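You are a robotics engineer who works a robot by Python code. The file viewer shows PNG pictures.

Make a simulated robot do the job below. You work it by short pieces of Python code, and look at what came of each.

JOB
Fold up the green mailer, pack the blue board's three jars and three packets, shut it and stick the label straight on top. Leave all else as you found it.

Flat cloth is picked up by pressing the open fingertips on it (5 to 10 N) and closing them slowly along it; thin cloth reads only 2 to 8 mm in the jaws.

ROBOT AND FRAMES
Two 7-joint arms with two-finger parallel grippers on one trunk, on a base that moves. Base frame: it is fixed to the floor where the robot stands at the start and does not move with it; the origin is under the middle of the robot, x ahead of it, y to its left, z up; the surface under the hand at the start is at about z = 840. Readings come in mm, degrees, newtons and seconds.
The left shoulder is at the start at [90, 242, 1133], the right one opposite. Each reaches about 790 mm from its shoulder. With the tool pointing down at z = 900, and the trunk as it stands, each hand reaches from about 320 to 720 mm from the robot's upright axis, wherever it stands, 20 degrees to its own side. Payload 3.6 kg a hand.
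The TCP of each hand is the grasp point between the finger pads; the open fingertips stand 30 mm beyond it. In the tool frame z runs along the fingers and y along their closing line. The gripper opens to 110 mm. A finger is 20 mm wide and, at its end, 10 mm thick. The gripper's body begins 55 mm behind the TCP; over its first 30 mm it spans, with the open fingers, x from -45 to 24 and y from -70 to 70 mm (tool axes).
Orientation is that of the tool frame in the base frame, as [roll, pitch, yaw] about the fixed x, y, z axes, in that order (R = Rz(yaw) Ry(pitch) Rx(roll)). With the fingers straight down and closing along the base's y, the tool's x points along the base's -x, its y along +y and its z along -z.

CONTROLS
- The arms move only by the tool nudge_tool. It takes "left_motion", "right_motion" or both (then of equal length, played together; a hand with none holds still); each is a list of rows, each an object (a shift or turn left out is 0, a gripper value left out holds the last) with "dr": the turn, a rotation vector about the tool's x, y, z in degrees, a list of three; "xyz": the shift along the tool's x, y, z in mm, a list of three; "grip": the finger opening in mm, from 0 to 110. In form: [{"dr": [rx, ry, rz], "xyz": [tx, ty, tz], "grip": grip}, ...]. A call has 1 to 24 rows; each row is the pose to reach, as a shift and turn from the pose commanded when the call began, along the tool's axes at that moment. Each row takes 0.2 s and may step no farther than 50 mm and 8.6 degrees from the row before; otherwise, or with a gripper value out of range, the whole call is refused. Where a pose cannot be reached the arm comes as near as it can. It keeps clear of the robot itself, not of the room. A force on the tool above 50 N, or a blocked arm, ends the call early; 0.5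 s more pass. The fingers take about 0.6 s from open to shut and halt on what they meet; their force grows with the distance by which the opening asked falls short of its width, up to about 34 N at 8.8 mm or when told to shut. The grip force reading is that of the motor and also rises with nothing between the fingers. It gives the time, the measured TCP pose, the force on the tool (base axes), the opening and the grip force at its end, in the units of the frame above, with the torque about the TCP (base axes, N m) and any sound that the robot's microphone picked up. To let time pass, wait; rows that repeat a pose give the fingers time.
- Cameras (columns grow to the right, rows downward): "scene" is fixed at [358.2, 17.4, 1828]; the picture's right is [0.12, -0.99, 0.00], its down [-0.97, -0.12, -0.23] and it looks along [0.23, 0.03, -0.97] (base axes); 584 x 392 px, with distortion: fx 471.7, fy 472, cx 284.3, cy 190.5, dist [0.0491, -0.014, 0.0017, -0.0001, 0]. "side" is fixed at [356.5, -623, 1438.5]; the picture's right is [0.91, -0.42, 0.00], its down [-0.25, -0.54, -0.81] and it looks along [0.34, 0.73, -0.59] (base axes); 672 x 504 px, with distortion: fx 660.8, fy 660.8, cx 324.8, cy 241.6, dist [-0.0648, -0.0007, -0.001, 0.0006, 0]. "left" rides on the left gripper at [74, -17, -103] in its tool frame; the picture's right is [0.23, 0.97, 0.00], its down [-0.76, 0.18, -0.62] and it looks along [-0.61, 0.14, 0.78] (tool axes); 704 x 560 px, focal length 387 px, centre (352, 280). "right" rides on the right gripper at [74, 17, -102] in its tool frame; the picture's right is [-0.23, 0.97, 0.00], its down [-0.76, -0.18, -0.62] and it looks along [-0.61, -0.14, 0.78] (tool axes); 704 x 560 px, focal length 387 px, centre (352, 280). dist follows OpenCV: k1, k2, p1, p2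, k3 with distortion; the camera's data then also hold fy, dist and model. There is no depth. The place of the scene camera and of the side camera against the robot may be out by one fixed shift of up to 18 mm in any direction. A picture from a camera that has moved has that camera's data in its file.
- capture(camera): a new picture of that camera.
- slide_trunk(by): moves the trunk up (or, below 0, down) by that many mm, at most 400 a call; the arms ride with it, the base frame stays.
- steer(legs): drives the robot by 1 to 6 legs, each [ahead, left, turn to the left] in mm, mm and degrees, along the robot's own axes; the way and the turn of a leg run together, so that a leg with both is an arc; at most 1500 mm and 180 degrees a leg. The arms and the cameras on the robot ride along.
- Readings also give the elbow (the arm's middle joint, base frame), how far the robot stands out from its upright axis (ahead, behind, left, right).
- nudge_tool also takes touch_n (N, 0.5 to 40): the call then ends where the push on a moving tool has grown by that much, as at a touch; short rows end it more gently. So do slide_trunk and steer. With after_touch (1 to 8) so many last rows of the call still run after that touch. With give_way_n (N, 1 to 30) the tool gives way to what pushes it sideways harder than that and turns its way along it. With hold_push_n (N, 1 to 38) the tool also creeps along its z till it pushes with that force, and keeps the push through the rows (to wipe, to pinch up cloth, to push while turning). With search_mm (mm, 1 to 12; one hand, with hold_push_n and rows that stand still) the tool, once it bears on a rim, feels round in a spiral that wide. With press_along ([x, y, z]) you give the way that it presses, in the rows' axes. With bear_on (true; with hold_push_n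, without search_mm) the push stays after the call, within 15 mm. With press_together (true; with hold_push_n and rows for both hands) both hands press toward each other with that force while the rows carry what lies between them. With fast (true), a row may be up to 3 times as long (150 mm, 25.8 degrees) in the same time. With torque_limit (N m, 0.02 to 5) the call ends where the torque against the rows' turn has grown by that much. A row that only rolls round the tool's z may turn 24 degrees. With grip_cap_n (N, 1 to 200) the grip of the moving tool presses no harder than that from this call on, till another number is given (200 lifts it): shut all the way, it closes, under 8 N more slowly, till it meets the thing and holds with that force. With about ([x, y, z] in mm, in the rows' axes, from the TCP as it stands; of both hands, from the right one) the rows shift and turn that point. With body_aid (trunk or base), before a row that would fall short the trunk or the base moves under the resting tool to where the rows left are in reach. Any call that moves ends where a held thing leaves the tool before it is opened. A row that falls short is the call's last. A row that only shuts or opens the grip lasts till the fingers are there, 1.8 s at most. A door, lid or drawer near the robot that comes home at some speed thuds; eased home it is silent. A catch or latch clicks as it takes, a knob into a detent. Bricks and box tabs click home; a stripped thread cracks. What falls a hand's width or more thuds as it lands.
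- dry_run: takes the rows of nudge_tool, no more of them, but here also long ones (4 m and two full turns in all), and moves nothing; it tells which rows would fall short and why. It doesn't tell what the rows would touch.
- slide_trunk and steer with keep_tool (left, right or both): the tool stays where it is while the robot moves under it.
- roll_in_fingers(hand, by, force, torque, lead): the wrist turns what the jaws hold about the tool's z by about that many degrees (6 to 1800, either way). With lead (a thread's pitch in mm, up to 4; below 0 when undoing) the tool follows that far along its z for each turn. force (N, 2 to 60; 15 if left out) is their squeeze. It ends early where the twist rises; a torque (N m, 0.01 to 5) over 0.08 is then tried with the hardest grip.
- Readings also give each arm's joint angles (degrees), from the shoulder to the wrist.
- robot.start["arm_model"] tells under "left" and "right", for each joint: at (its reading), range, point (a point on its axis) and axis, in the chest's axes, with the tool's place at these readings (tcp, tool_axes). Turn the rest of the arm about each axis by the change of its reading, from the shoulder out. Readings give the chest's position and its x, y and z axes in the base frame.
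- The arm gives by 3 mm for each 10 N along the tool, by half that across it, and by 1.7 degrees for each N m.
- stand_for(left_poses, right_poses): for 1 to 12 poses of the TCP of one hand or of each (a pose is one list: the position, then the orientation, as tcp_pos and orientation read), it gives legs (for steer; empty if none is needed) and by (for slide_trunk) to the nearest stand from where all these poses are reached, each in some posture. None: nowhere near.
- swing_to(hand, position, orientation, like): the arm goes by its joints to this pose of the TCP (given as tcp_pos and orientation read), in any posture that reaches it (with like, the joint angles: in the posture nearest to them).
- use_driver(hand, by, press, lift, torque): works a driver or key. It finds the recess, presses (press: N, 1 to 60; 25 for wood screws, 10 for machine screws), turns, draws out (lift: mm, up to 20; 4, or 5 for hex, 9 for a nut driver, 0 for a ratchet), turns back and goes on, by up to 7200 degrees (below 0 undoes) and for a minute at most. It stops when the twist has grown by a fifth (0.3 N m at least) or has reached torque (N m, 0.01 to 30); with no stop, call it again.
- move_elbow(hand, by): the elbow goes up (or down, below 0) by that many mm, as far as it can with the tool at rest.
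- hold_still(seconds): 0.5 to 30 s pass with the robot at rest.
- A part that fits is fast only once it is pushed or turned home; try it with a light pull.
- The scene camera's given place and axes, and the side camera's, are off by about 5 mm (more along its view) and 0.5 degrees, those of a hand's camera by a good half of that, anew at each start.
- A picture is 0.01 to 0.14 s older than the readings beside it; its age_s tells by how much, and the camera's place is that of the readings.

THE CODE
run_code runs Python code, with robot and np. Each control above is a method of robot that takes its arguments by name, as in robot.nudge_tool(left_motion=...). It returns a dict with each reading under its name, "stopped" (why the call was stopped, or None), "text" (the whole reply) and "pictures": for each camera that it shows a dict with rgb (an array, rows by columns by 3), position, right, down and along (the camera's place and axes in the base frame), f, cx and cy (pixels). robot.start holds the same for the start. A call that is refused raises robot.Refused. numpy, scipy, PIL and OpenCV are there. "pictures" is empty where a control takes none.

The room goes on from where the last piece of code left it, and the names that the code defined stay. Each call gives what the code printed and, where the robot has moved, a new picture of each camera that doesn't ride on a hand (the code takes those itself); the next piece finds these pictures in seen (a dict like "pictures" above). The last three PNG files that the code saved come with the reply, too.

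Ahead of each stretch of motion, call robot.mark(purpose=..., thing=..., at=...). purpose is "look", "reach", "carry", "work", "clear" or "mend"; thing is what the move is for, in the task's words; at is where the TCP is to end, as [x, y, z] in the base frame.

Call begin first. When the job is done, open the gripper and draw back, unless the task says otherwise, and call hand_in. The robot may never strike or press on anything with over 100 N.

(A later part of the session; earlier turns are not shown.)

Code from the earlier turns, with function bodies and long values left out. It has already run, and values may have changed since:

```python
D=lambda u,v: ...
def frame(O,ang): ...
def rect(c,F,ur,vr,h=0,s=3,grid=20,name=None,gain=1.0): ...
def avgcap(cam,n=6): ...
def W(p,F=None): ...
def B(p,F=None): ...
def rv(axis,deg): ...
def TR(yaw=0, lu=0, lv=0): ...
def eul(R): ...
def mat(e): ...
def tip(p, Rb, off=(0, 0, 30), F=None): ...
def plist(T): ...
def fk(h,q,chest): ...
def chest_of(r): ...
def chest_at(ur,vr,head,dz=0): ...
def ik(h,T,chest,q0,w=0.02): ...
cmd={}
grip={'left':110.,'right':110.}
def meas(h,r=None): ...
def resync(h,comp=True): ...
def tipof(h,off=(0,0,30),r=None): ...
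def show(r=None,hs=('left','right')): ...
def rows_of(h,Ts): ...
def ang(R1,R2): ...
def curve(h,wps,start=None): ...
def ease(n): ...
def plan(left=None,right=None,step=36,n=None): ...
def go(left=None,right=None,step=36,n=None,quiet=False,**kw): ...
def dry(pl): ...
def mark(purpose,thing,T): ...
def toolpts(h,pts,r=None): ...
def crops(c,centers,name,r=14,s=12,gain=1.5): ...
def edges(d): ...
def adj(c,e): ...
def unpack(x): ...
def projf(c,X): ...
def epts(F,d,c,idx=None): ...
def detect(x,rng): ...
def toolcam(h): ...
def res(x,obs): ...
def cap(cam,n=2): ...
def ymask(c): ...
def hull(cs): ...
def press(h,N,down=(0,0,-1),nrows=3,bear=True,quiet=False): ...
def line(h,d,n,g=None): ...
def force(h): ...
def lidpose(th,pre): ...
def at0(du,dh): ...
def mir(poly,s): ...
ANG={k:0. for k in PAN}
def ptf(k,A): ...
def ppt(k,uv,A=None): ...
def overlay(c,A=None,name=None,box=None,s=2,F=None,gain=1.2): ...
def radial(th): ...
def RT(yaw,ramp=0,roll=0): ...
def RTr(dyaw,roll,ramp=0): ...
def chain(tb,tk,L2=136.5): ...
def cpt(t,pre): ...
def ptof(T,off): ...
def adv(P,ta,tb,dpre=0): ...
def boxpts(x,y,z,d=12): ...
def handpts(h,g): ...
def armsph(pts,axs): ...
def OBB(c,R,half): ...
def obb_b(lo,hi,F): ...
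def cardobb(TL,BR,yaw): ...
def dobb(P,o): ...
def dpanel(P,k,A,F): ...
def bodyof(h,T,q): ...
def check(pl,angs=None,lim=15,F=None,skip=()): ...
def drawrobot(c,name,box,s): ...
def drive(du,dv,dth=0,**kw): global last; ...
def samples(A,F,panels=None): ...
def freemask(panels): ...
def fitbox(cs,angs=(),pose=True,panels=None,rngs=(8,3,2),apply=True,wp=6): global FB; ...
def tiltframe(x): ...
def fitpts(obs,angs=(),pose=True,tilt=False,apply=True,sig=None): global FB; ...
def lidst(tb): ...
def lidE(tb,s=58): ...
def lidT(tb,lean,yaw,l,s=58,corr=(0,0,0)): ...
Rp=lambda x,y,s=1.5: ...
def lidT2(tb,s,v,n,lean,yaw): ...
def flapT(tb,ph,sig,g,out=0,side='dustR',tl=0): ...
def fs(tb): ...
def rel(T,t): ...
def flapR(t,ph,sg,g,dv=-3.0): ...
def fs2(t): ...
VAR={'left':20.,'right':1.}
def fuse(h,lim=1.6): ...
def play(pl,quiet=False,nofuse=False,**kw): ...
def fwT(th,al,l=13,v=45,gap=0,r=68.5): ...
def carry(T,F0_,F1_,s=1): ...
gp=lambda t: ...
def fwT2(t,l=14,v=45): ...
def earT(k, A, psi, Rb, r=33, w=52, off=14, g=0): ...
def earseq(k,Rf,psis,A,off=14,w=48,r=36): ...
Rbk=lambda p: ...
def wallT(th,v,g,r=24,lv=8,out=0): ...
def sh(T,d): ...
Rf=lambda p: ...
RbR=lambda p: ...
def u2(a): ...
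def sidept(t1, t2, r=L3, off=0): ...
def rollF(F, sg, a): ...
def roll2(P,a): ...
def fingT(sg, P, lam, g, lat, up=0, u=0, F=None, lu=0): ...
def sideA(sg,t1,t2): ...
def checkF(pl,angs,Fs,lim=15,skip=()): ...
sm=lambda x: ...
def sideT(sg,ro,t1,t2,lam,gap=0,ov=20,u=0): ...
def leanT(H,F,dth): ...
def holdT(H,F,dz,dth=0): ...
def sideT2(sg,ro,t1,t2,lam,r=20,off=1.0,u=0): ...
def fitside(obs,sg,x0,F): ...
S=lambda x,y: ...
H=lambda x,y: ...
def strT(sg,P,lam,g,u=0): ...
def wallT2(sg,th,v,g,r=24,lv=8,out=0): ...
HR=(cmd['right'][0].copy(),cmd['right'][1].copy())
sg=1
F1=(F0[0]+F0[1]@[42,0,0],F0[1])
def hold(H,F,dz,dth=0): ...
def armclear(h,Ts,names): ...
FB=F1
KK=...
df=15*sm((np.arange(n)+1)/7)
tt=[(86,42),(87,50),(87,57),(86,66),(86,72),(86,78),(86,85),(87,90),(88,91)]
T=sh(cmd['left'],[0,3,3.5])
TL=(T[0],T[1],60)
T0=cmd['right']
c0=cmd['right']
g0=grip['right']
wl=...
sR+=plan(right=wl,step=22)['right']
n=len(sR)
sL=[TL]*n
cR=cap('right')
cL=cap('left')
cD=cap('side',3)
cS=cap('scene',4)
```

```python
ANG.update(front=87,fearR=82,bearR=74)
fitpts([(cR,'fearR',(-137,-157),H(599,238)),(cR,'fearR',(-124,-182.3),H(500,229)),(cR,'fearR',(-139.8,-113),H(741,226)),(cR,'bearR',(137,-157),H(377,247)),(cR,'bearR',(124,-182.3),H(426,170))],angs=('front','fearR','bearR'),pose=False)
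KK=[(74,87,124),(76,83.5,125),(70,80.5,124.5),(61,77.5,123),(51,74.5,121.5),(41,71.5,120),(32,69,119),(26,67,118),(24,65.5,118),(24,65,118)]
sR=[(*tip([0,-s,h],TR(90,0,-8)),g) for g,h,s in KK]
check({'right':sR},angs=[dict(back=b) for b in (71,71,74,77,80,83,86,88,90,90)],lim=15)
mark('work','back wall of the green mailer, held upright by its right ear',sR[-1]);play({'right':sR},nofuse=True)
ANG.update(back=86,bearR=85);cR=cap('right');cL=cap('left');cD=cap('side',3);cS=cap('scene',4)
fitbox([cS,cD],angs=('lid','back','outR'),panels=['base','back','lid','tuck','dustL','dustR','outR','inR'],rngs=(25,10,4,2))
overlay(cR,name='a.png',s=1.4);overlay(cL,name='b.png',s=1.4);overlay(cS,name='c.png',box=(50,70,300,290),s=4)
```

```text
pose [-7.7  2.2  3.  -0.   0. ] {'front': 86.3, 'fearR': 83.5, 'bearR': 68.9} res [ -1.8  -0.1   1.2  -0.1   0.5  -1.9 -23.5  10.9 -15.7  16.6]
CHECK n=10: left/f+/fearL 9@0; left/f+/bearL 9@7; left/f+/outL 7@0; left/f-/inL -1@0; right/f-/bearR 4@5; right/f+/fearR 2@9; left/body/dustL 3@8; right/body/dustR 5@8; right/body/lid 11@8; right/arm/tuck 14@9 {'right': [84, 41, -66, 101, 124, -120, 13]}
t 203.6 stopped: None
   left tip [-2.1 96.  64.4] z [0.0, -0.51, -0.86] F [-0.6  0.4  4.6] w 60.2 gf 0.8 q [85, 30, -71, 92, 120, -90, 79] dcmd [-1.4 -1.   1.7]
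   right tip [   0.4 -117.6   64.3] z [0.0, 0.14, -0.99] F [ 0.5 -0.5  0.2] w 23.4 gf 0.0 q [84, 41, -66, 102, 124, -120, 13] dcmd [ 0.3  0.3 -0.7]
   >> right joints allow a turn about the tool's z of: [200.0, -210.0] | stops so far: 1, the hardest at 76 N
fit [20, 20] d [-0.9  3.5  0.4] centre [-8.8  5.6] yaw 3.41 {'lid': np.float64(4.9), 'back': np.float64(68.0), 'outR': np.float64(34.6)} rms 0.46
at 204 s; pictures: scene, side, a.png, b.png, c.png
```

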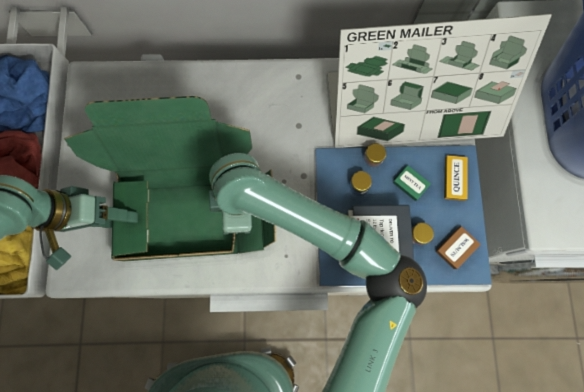

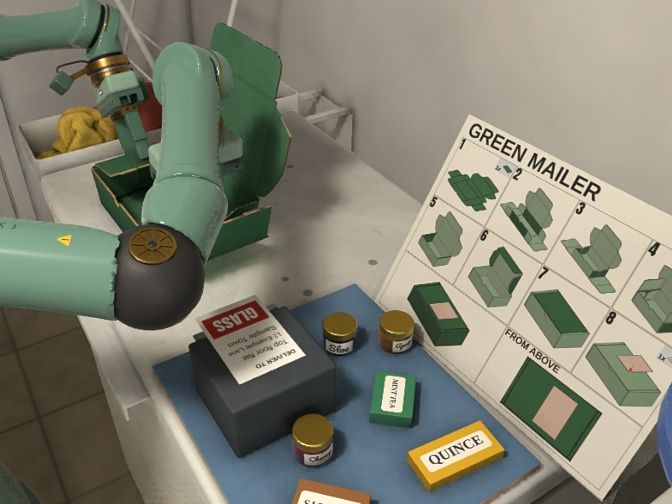

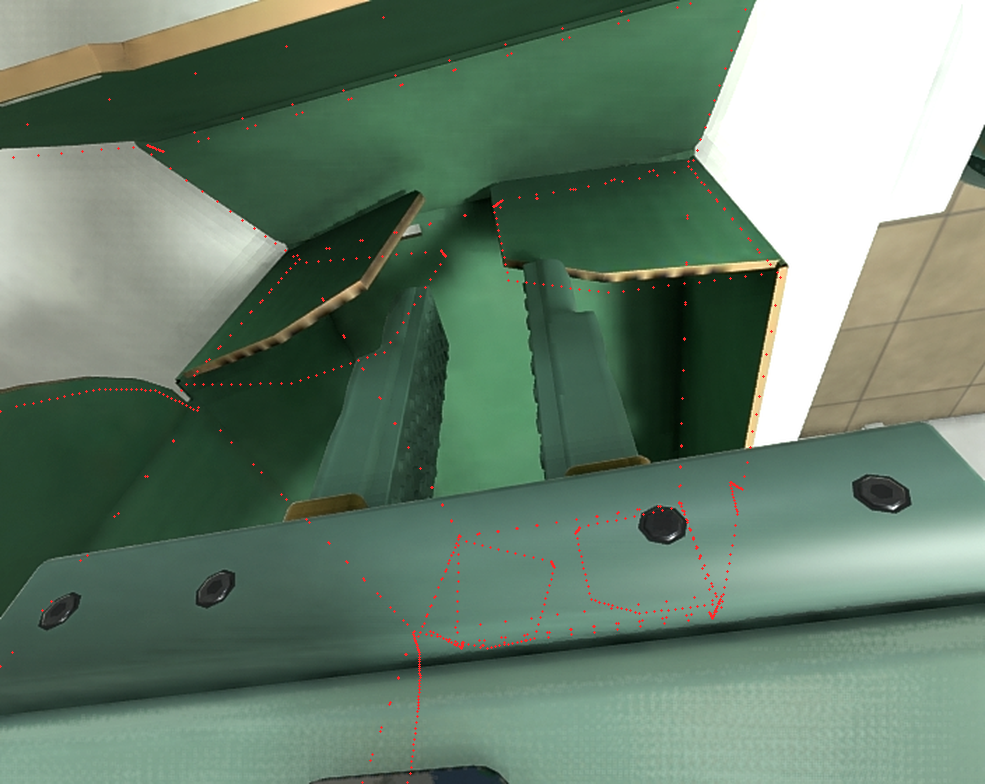

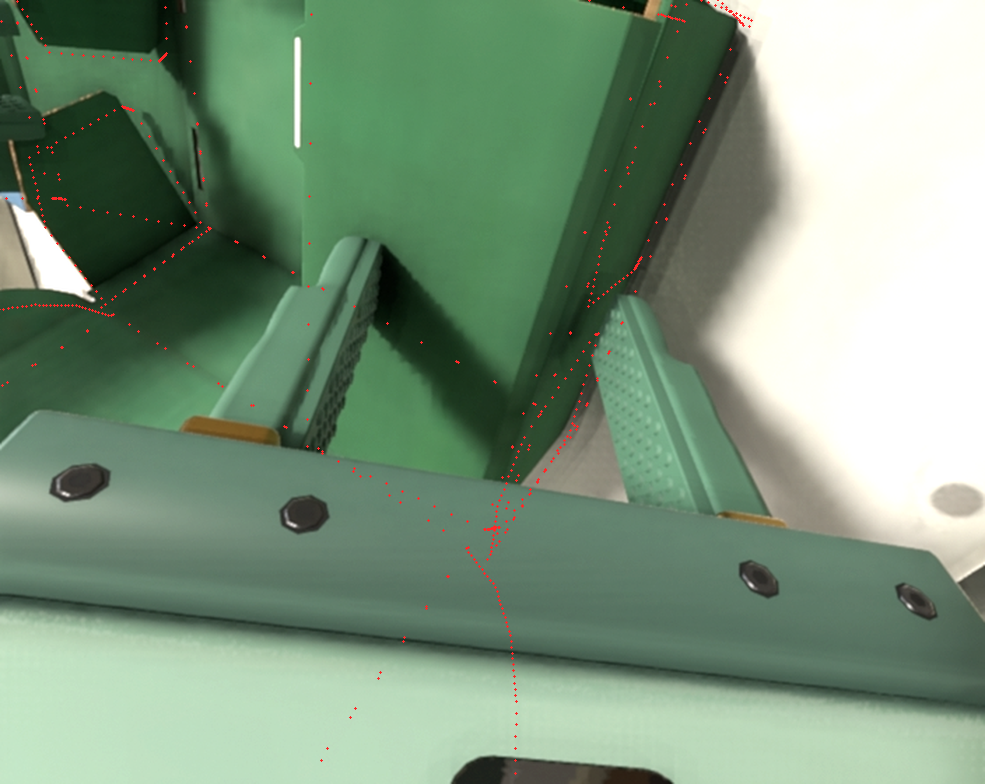

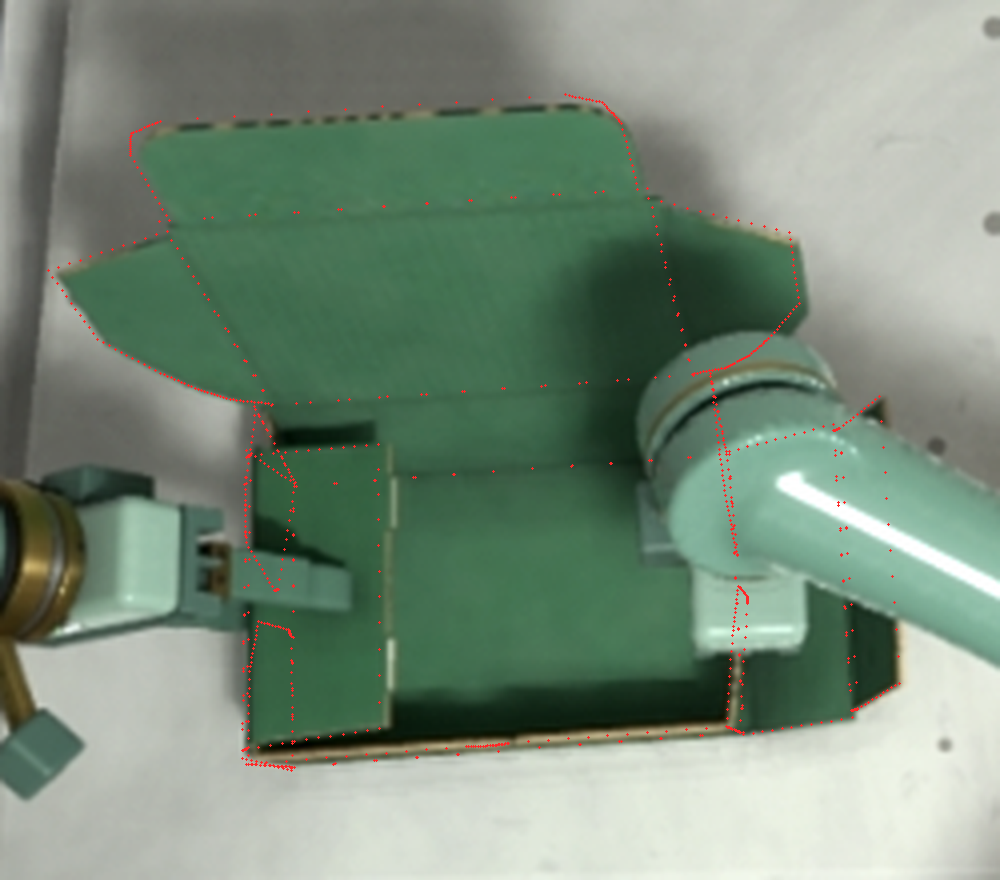

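```python
FB=tiltframe([-7.7,2.2,2.98,0,0]);ANG.update(back=71.5,lid=1.6,bearR=72,front=87,fearR=83,outR=36)
fitbox([cS,cD],angs=('lid','back','outR'),panels=['base','back','lid','tuck','dustL','dustR','outR','inR'],rngs=(4,2))
KK=[(28,72,119),(50,81,122),(78,83,124),(96,82,125),(97,78,125),(97,75.5,125),(90,74.2,124.3),(83,73.2,123.5),(76,72,122.5),(69,70.6,121.5),(62,69,120.5),(55,67.4,119.7),(50,66,119),(48,65.3,119),(48,65.2,119)]
sR=[(*tip([0,-s,h],TR(90,0,-6)),g) for g,h,s in KK]
check({'right':sR},angs=[dict(back=b) for b in (71,71,71,71,71,71,73.5,76,78.5,81,83.5,86,88,89,89)],lim=12)
mark('mend','back wall of the green mailer, drawn upright by its right ear',sR[-1]);play({'right':sR},nofuse=True)
cR=cap('right');cL=cap('left');cD=cap('side',3);cS=cap('scene',4);Aq=dict(ANG);Aq.update(back=88,bearR=83)
overlay(cR,Aq,name='a.png',s=1.4);overlay(cL,Aq,name='b.png',s=1.4);overlay(cS,Aq,name='c.png',box=(50,70,300,290),s=4)
```

```text
fit [67, 59] d [ 0.1  0.1 -0. ] centre [-7.6  2.3] yaw 2.97 {'lid': np.float64(1.6), 'back': np.float64(71.7), 'outR': np.float64(36.3)} rms 0.56
CHECK n=15: left/f+/fearL 10@0; left/f+/outL 8@0; left/f-/inL -0@0; right/f+/fearR 1@11; right/f-/bearR -0@7; left/f+/bearL 9@12; left/body/dustL 7@13; right/body/dustR 8@13 {'right': [86, 40, -68, 101, 125, -122, 15]}
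t 207.2 stopped: None
   left tip [-2.  94.1 63.7] z [0.0, -0.5, -0.86] F [ 0.4 -0.7  2.5] w 60.5 gf 0.4 q [85, 30, -71, 92, 120, -90, 80] dcmd [-1.4 -3.1  1.1]
   right tip [  -0.6 -117.9   66.9] z [0.01, 0.11, -0.99] F [-1.8 -1.9  7.4] w 47.7 gf 0.0 q [86, 40, -68, 102, 125, -121, 15] dcmd [-0.9  1.1  1.7]
   >> right joints allow a turn about the tool's z of: [170.0, -210.0] | stops so far: 1, the hardest at 76 N
at 207 s; pictures: scene, side, a.png, b.png, c.png
```

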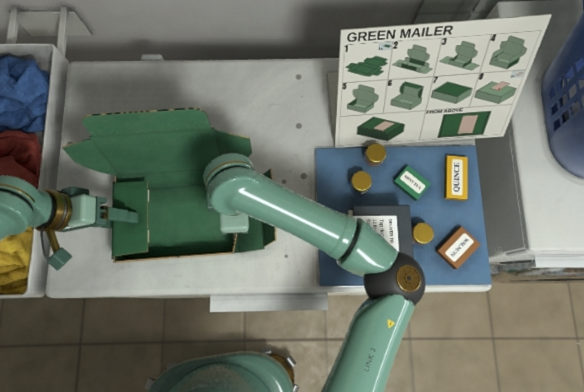

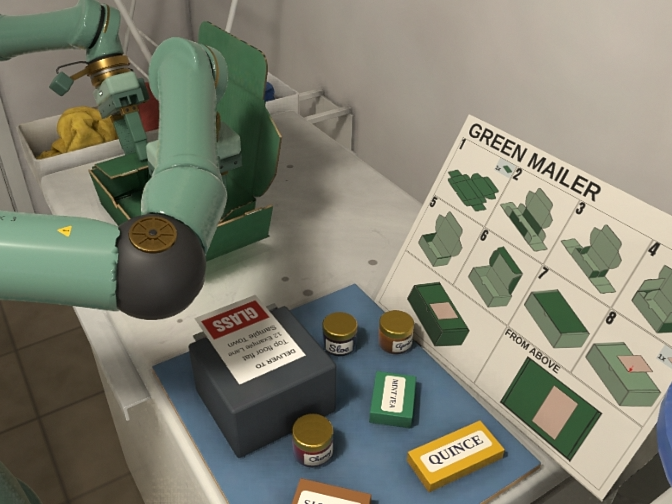

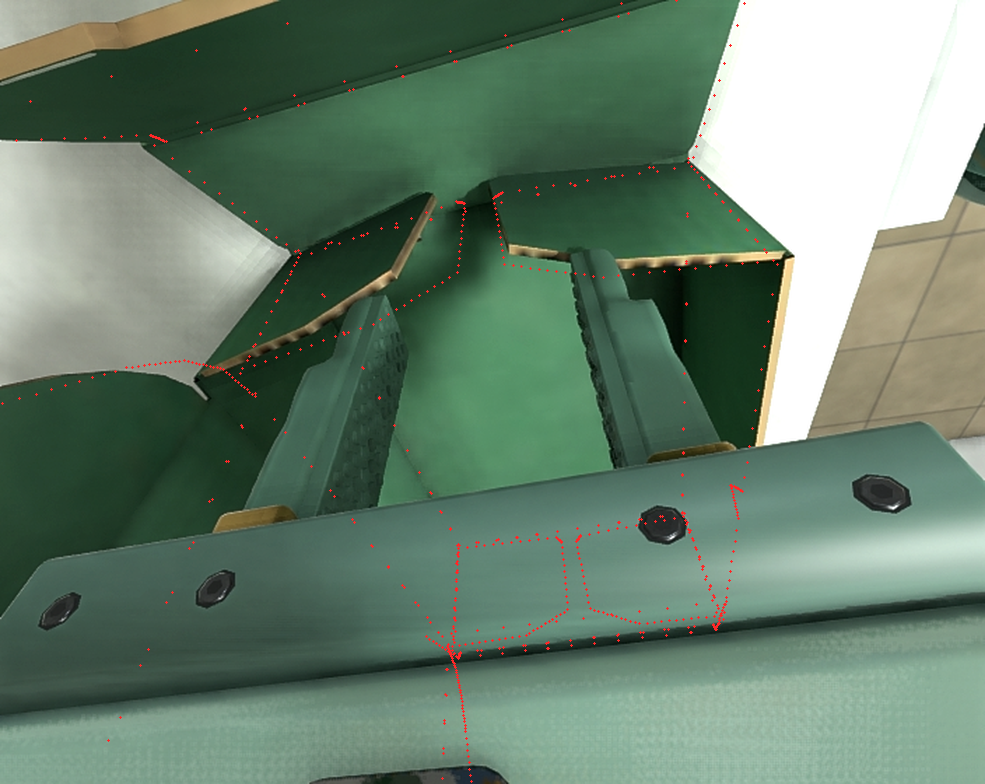

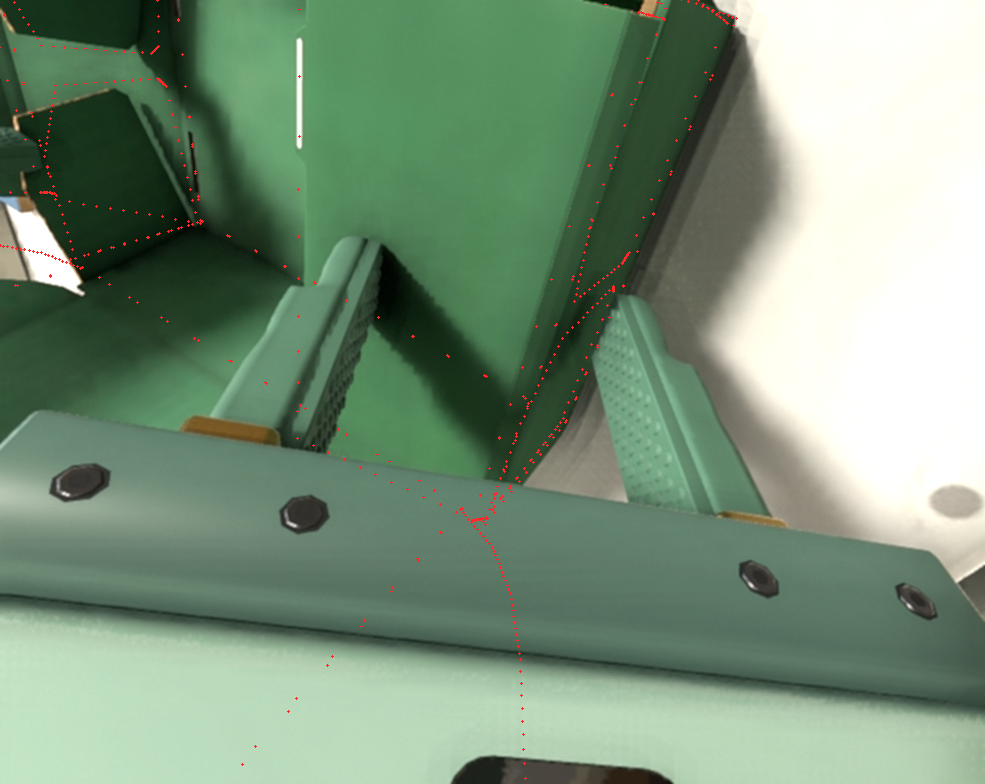

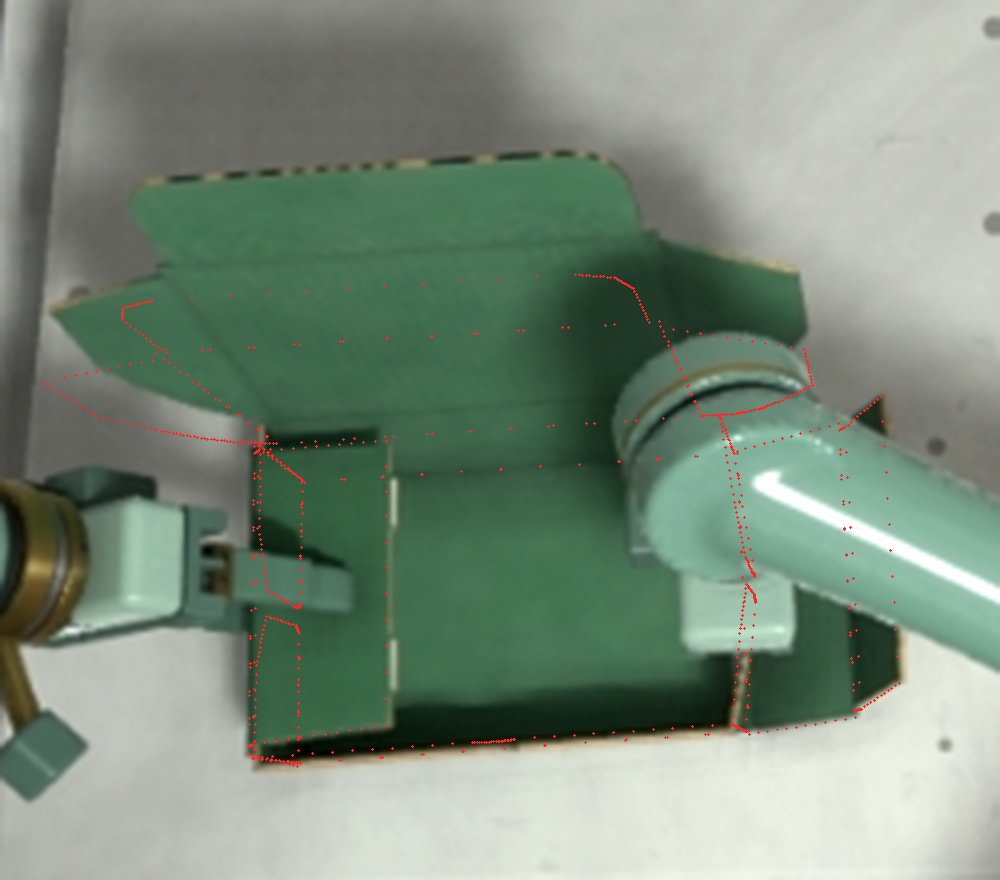

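```python
KK=[(43,63.8,119),(37,62,119),(31,60.3,119),(26,58.9,119),(23,58.2,119),(23,58.2,119)]
sR=[(*tip([0.5,-s,h],TR(90,0,-6)),g) for g,h,s in KK]
mark('work','long walls of the green mailer, held upright by the right ears',sR[-1]);play({'right':sR},nofuse=True)
cR=cap('right');cL=cap('left');cD=cap('side',3);cS=cap('scene',4);Aq=dict(ANG);Aq.update(back=86,bearR=80)
overlay(cR,Aq,name='a.png',s=1.4);overlay(cL,Aq,name='b.png',s=1.4);overlay(cS,Aq,name='c.png',box=(50,70,300,290),s=4)
```

```text
t 208.7 stopped: None
   left tip [-1.8 94.3 63.6] z [0.0, -0.5, -0.86] F [-1.3  0.6  1.6] w 60.5 gf 0.8 q [85, 30, -71, 92, 120, -90, 80] dcmd [-1.1 -2.9  1. ]
   right tip [   0.5 -118.2   58.8] z [0.0, 0.11, -0.99] F [2.6 0.1 5.7] w 22.4 gf 0.1 q [85, 40, -68, 101, 124, -120, 14] dcmd [-0.1  0.7  0.6]
   >> right joints allow a turn about the tool's z of: [170.0, -210.0] | stops so far: 1, the hardest at 76 N
at 209 s; pictures: scene, side, a.png, b.png, c.png
```

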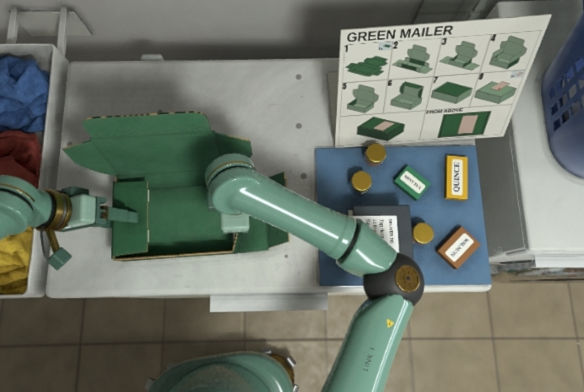

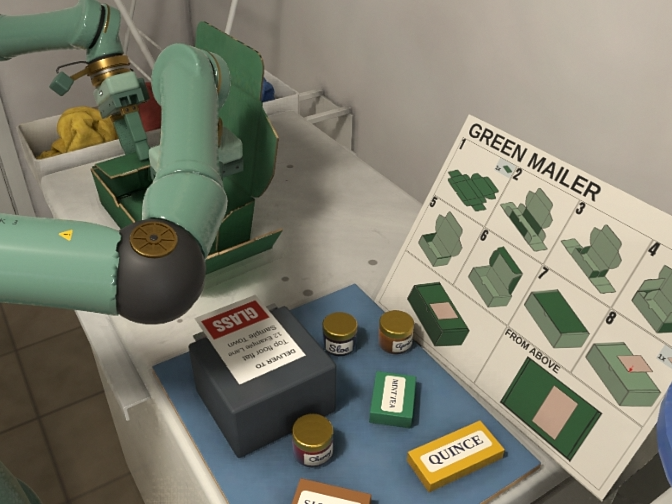

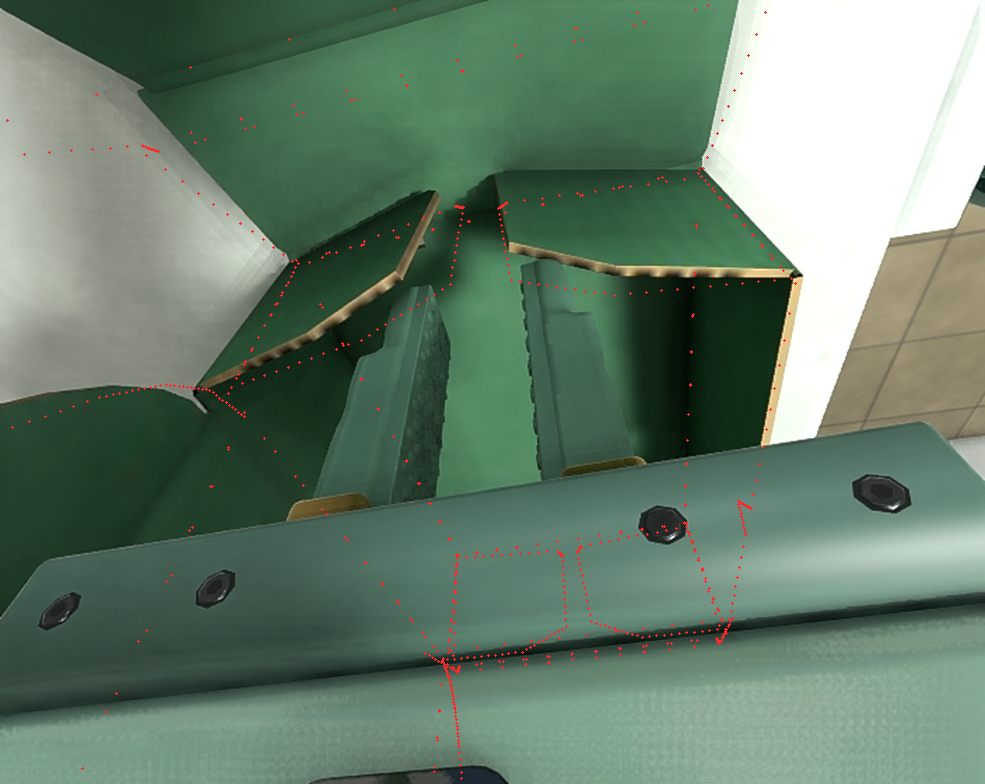

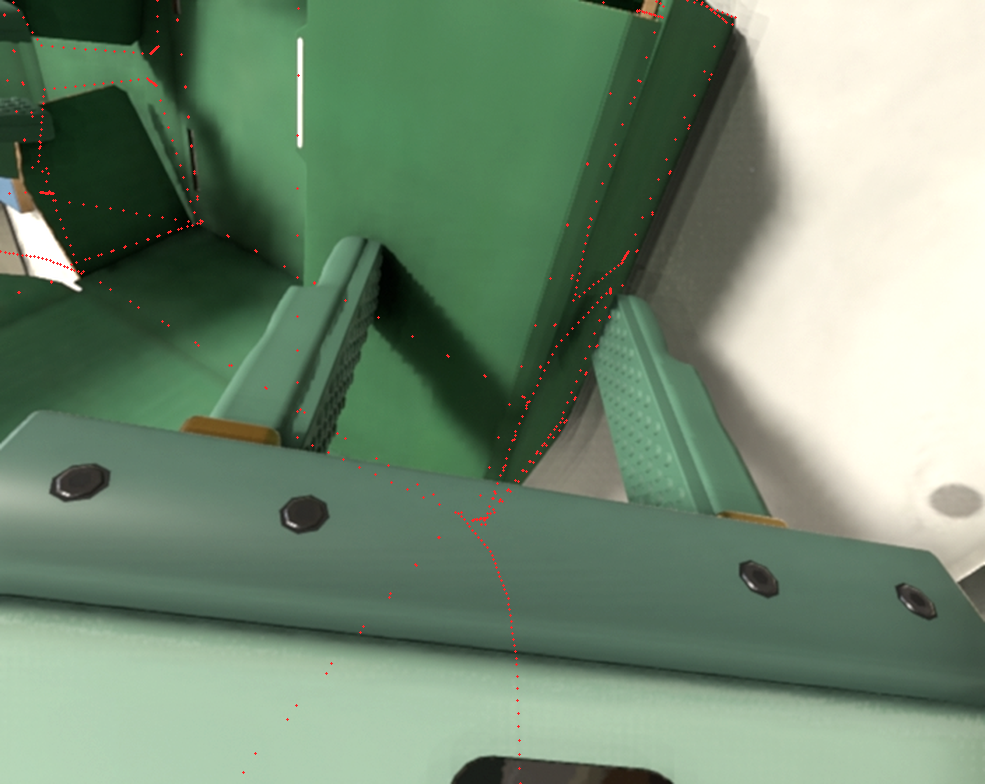

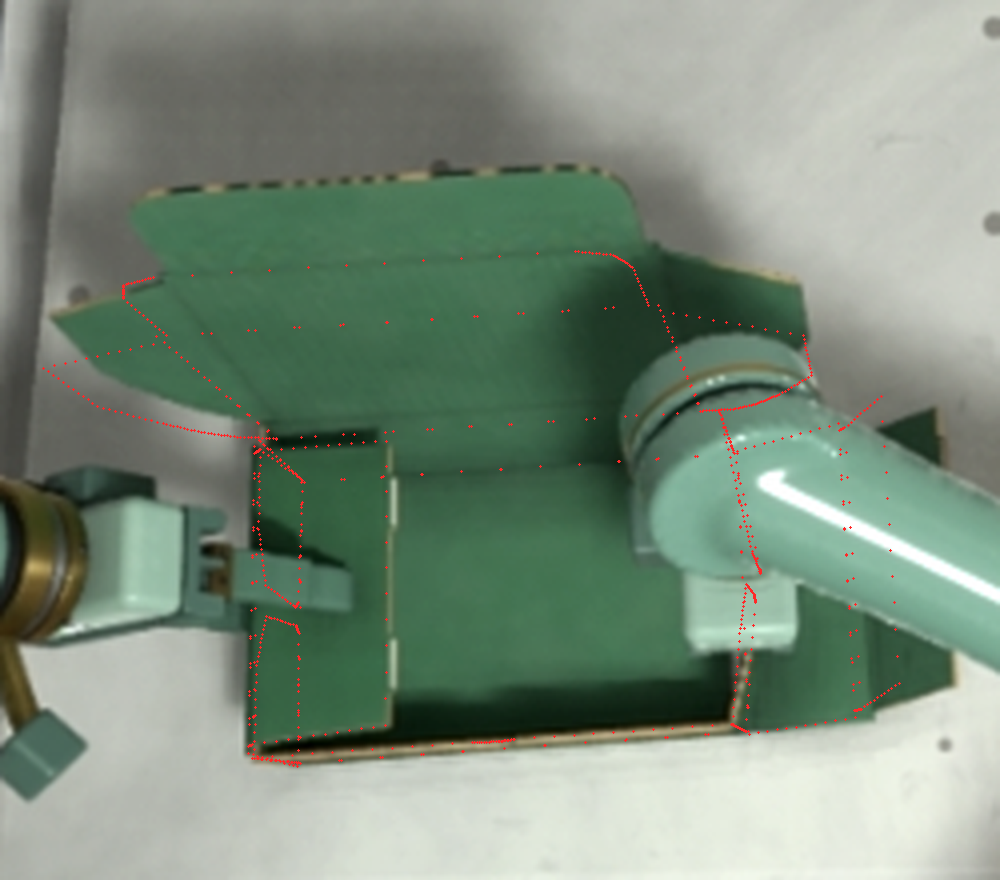

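```python
ANG.update(back=79,bearR=72,fearR=73,outR=16);resync('left');VAR['left']=1.5
def lockseq(sg,Ps,so=117.3,u=0): return [strT(sg,(s,h),lam,(so-s)/np.cos(np.radians(lam)),u) for s,h,lam in Ps]
sL=lockseq(1,[(66.5,74,29),(65.3,68,26),(65.3,61,22),(66.5,54.5,18),(69,48,14),(72.5,42.5,10.5),(76.5,38,7.5)],u=-1)
check({'left':sL},angs=[sideA(1,89,t) for t in (90,96,104,112,120,128,135)],lim=15)
mark('work','left inner wall of the green mailer',sL[-1]);play({'left':sL},nofuse=True,touch_n=13)
cR=cap('right');cL=cap('left');cD=cap('side',3);cS=cap('scene',4);ANG.update(sideA(1,89,135))
fitbox([cS,cD],angs=('lid','back'),panels=['base','back','lid','tuck','dustL','dustR'],rngs=(14,6,2),pose=False)
overlay(cR,name='a.png',s=1.4);overlay(cL,name='b.png',s=1.4);overlay(cS,name='c.png',box=(50,70,300,290),s=4)
```

```text
CHECK n=7: left/f+/fearL 5@0; left/f+/bearL 5@5; left/f+/outL 3@0; left/f+/spL 8@6; left/f-/inL -1@5; right/f+/fearR 0@0; right/f-/bearR 3@0; left/f+/inL 13@6 {'left': [94, 20, -85, 86, 119, -104, 94]}
t 210.9 stopped: stopped in row 7 (left hand): the force on the tool changed by as much as was asked; the commanded pose now lies on the row's line, as far along as the tool got
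   left tip [-2.  96.1 41.6] z [0.0, -0.18, -0.98] F [0.1 0.1 2. ] w 42.4 gf 2.6 q [94, 21, -84, 88, 119, -102, 93] dcmd [0.  0.1 0.6]
   right tip [   0.3 -118.1   59.1] z [0.0, 0.11, -0.99] F [ 0.4 -0.2  3.3] w 22.7 gf 0.1 q [85, 40, -68, 101, 124, -120, 14] dcmd [-0.3  0.9  0.9]
   >> left joints allow a turn about the tool's z of: [290.0, -120.0] | stops so far: 1, the hardest at 76 N | stopped in row 7 (left hand): the force on the tool changed by as much as was asked; the commanded pose now lies on the row's line, as far along as the tool got
fit [54, 43] d [ 0.  0. -0.] centre [-7.6  2.3] yaw 2.97 {'lid': np.float64(1.5), 'back': np.float64(78.7)} rms 0.66
at 211 s; pictures: scene, side, a.png, b.png, c.png
```

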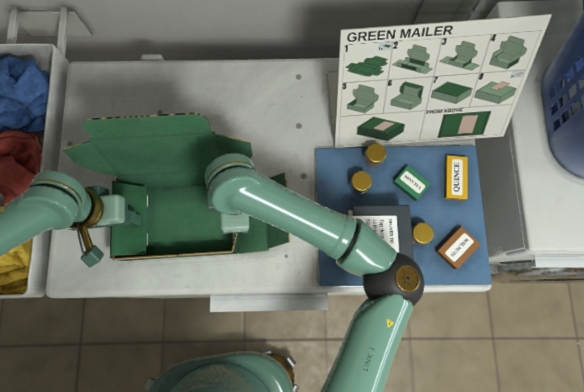

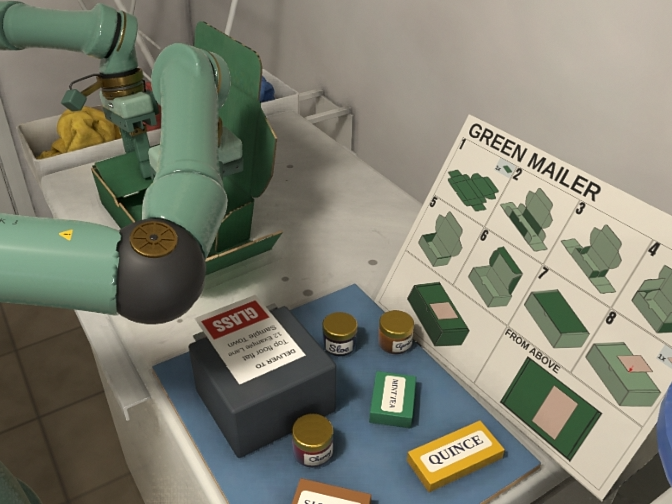

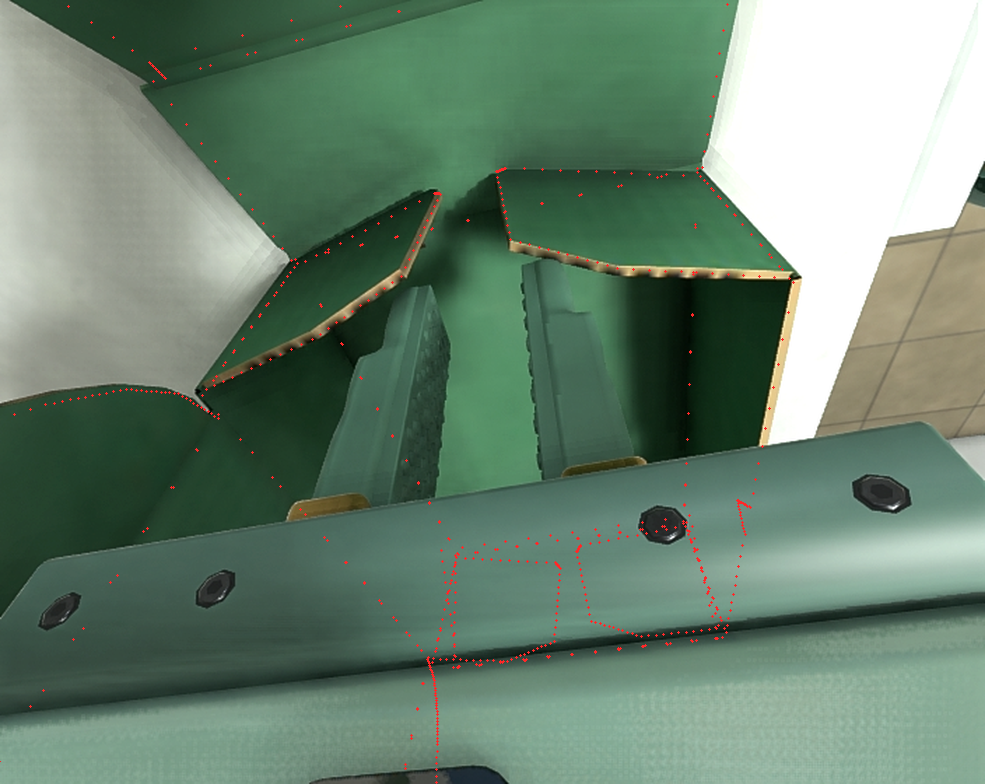

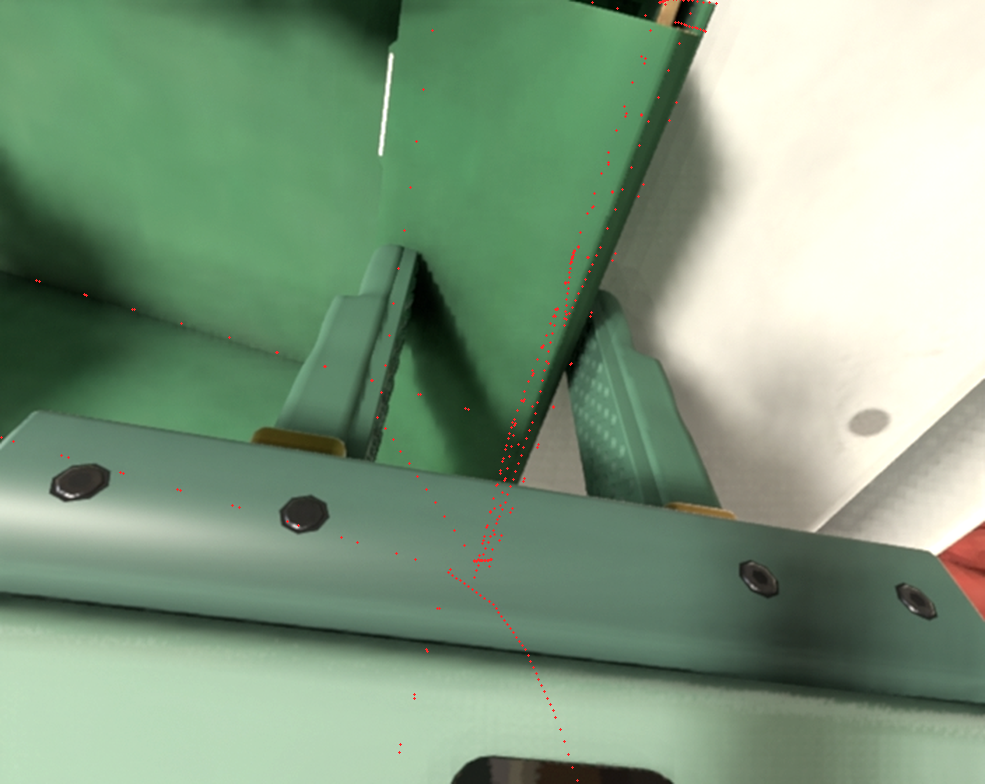

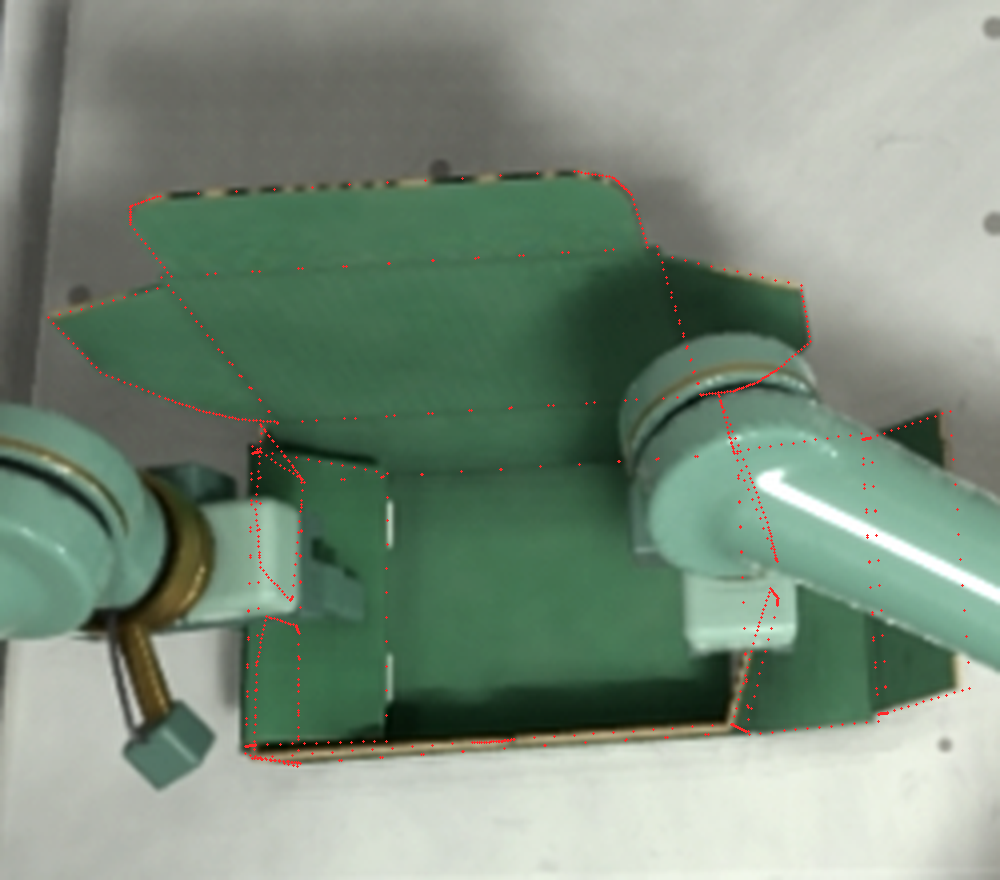

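```python
sL=lockseq(1,[(78,40,7.5),(82,36.5,5),(87,33.5,3),(92,31.5,1.5),(97,30,0.5),(97,30,0.5)],so=116.8,u=-2)
check({'left':sL},angs=[sideA(1,89,t) for t in (134,142,150,158,164,164)],lim=12)
mark('work','left inner wall of the green mailer',sL[-1]);play({'left':sL},nofuse=True)
cR=cap('right');cL=cap('left');cD=cap('side',3);cS=cap('scene',4);ANG.update(sideA(1,89,164))
fitbox([cS,cD],angs=('lid','back'),panels=['base','back','lid','tuck','dustL','dustR'],rngs=(14,6,2),pose=False)
overlay(cD,name='a.png',box=(50,50,300,300),s=4);overlay(cL,name='b.png',s=1.4);overlay(cS,name='c.png',box=(50,70,300,290),s=4)
```

```text
CHECK n=6: left/f+/fearL 5@0; left/f+/bearL 5@4; left/f+/outL 2@4; left/f+/spL 3@4; left/f-/inL -0@0; right/f+/fearR 0@0; right/f-/bearR 3@0; left/f+/inL 8@4 {'left': [97, 17, -89, 85, 120, -108, 98]}
t 212.7 stopped: None
   left tip [ -1.3 101.1  39.9] z [-0.0, -0.03, -1.0] F [ 1.5 -8.  19.8] w 29.9 gf 27.1 q [97, 17, -88, 85, 121, -108, 98] dcmd [ 0.8 -5.2 10. ]
   right tip [  -0.6 -119.3   59.7] z [0.0, 0.11, -0.99] F [0.4 0.1 3.5] w 22.8 gf 0.1 q [85, 40, -68, 101, 124, -120, 14] dcmd [-1.1 -0.4  1.5]
   >> left joints allow a turn about the tool's z of: [290.0, -110.0] | stops so far: 1, the hardest at 76 N
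fit [57, 45] d [0. 0. 0.] centre [-7.6  2.3] yaw 2.97 {'lid': np.float64(0.3), 'back': np.float64(80.8)} rms 0.69
at 213 s; pictures: scene, side, a.png, b.png, c.png
```

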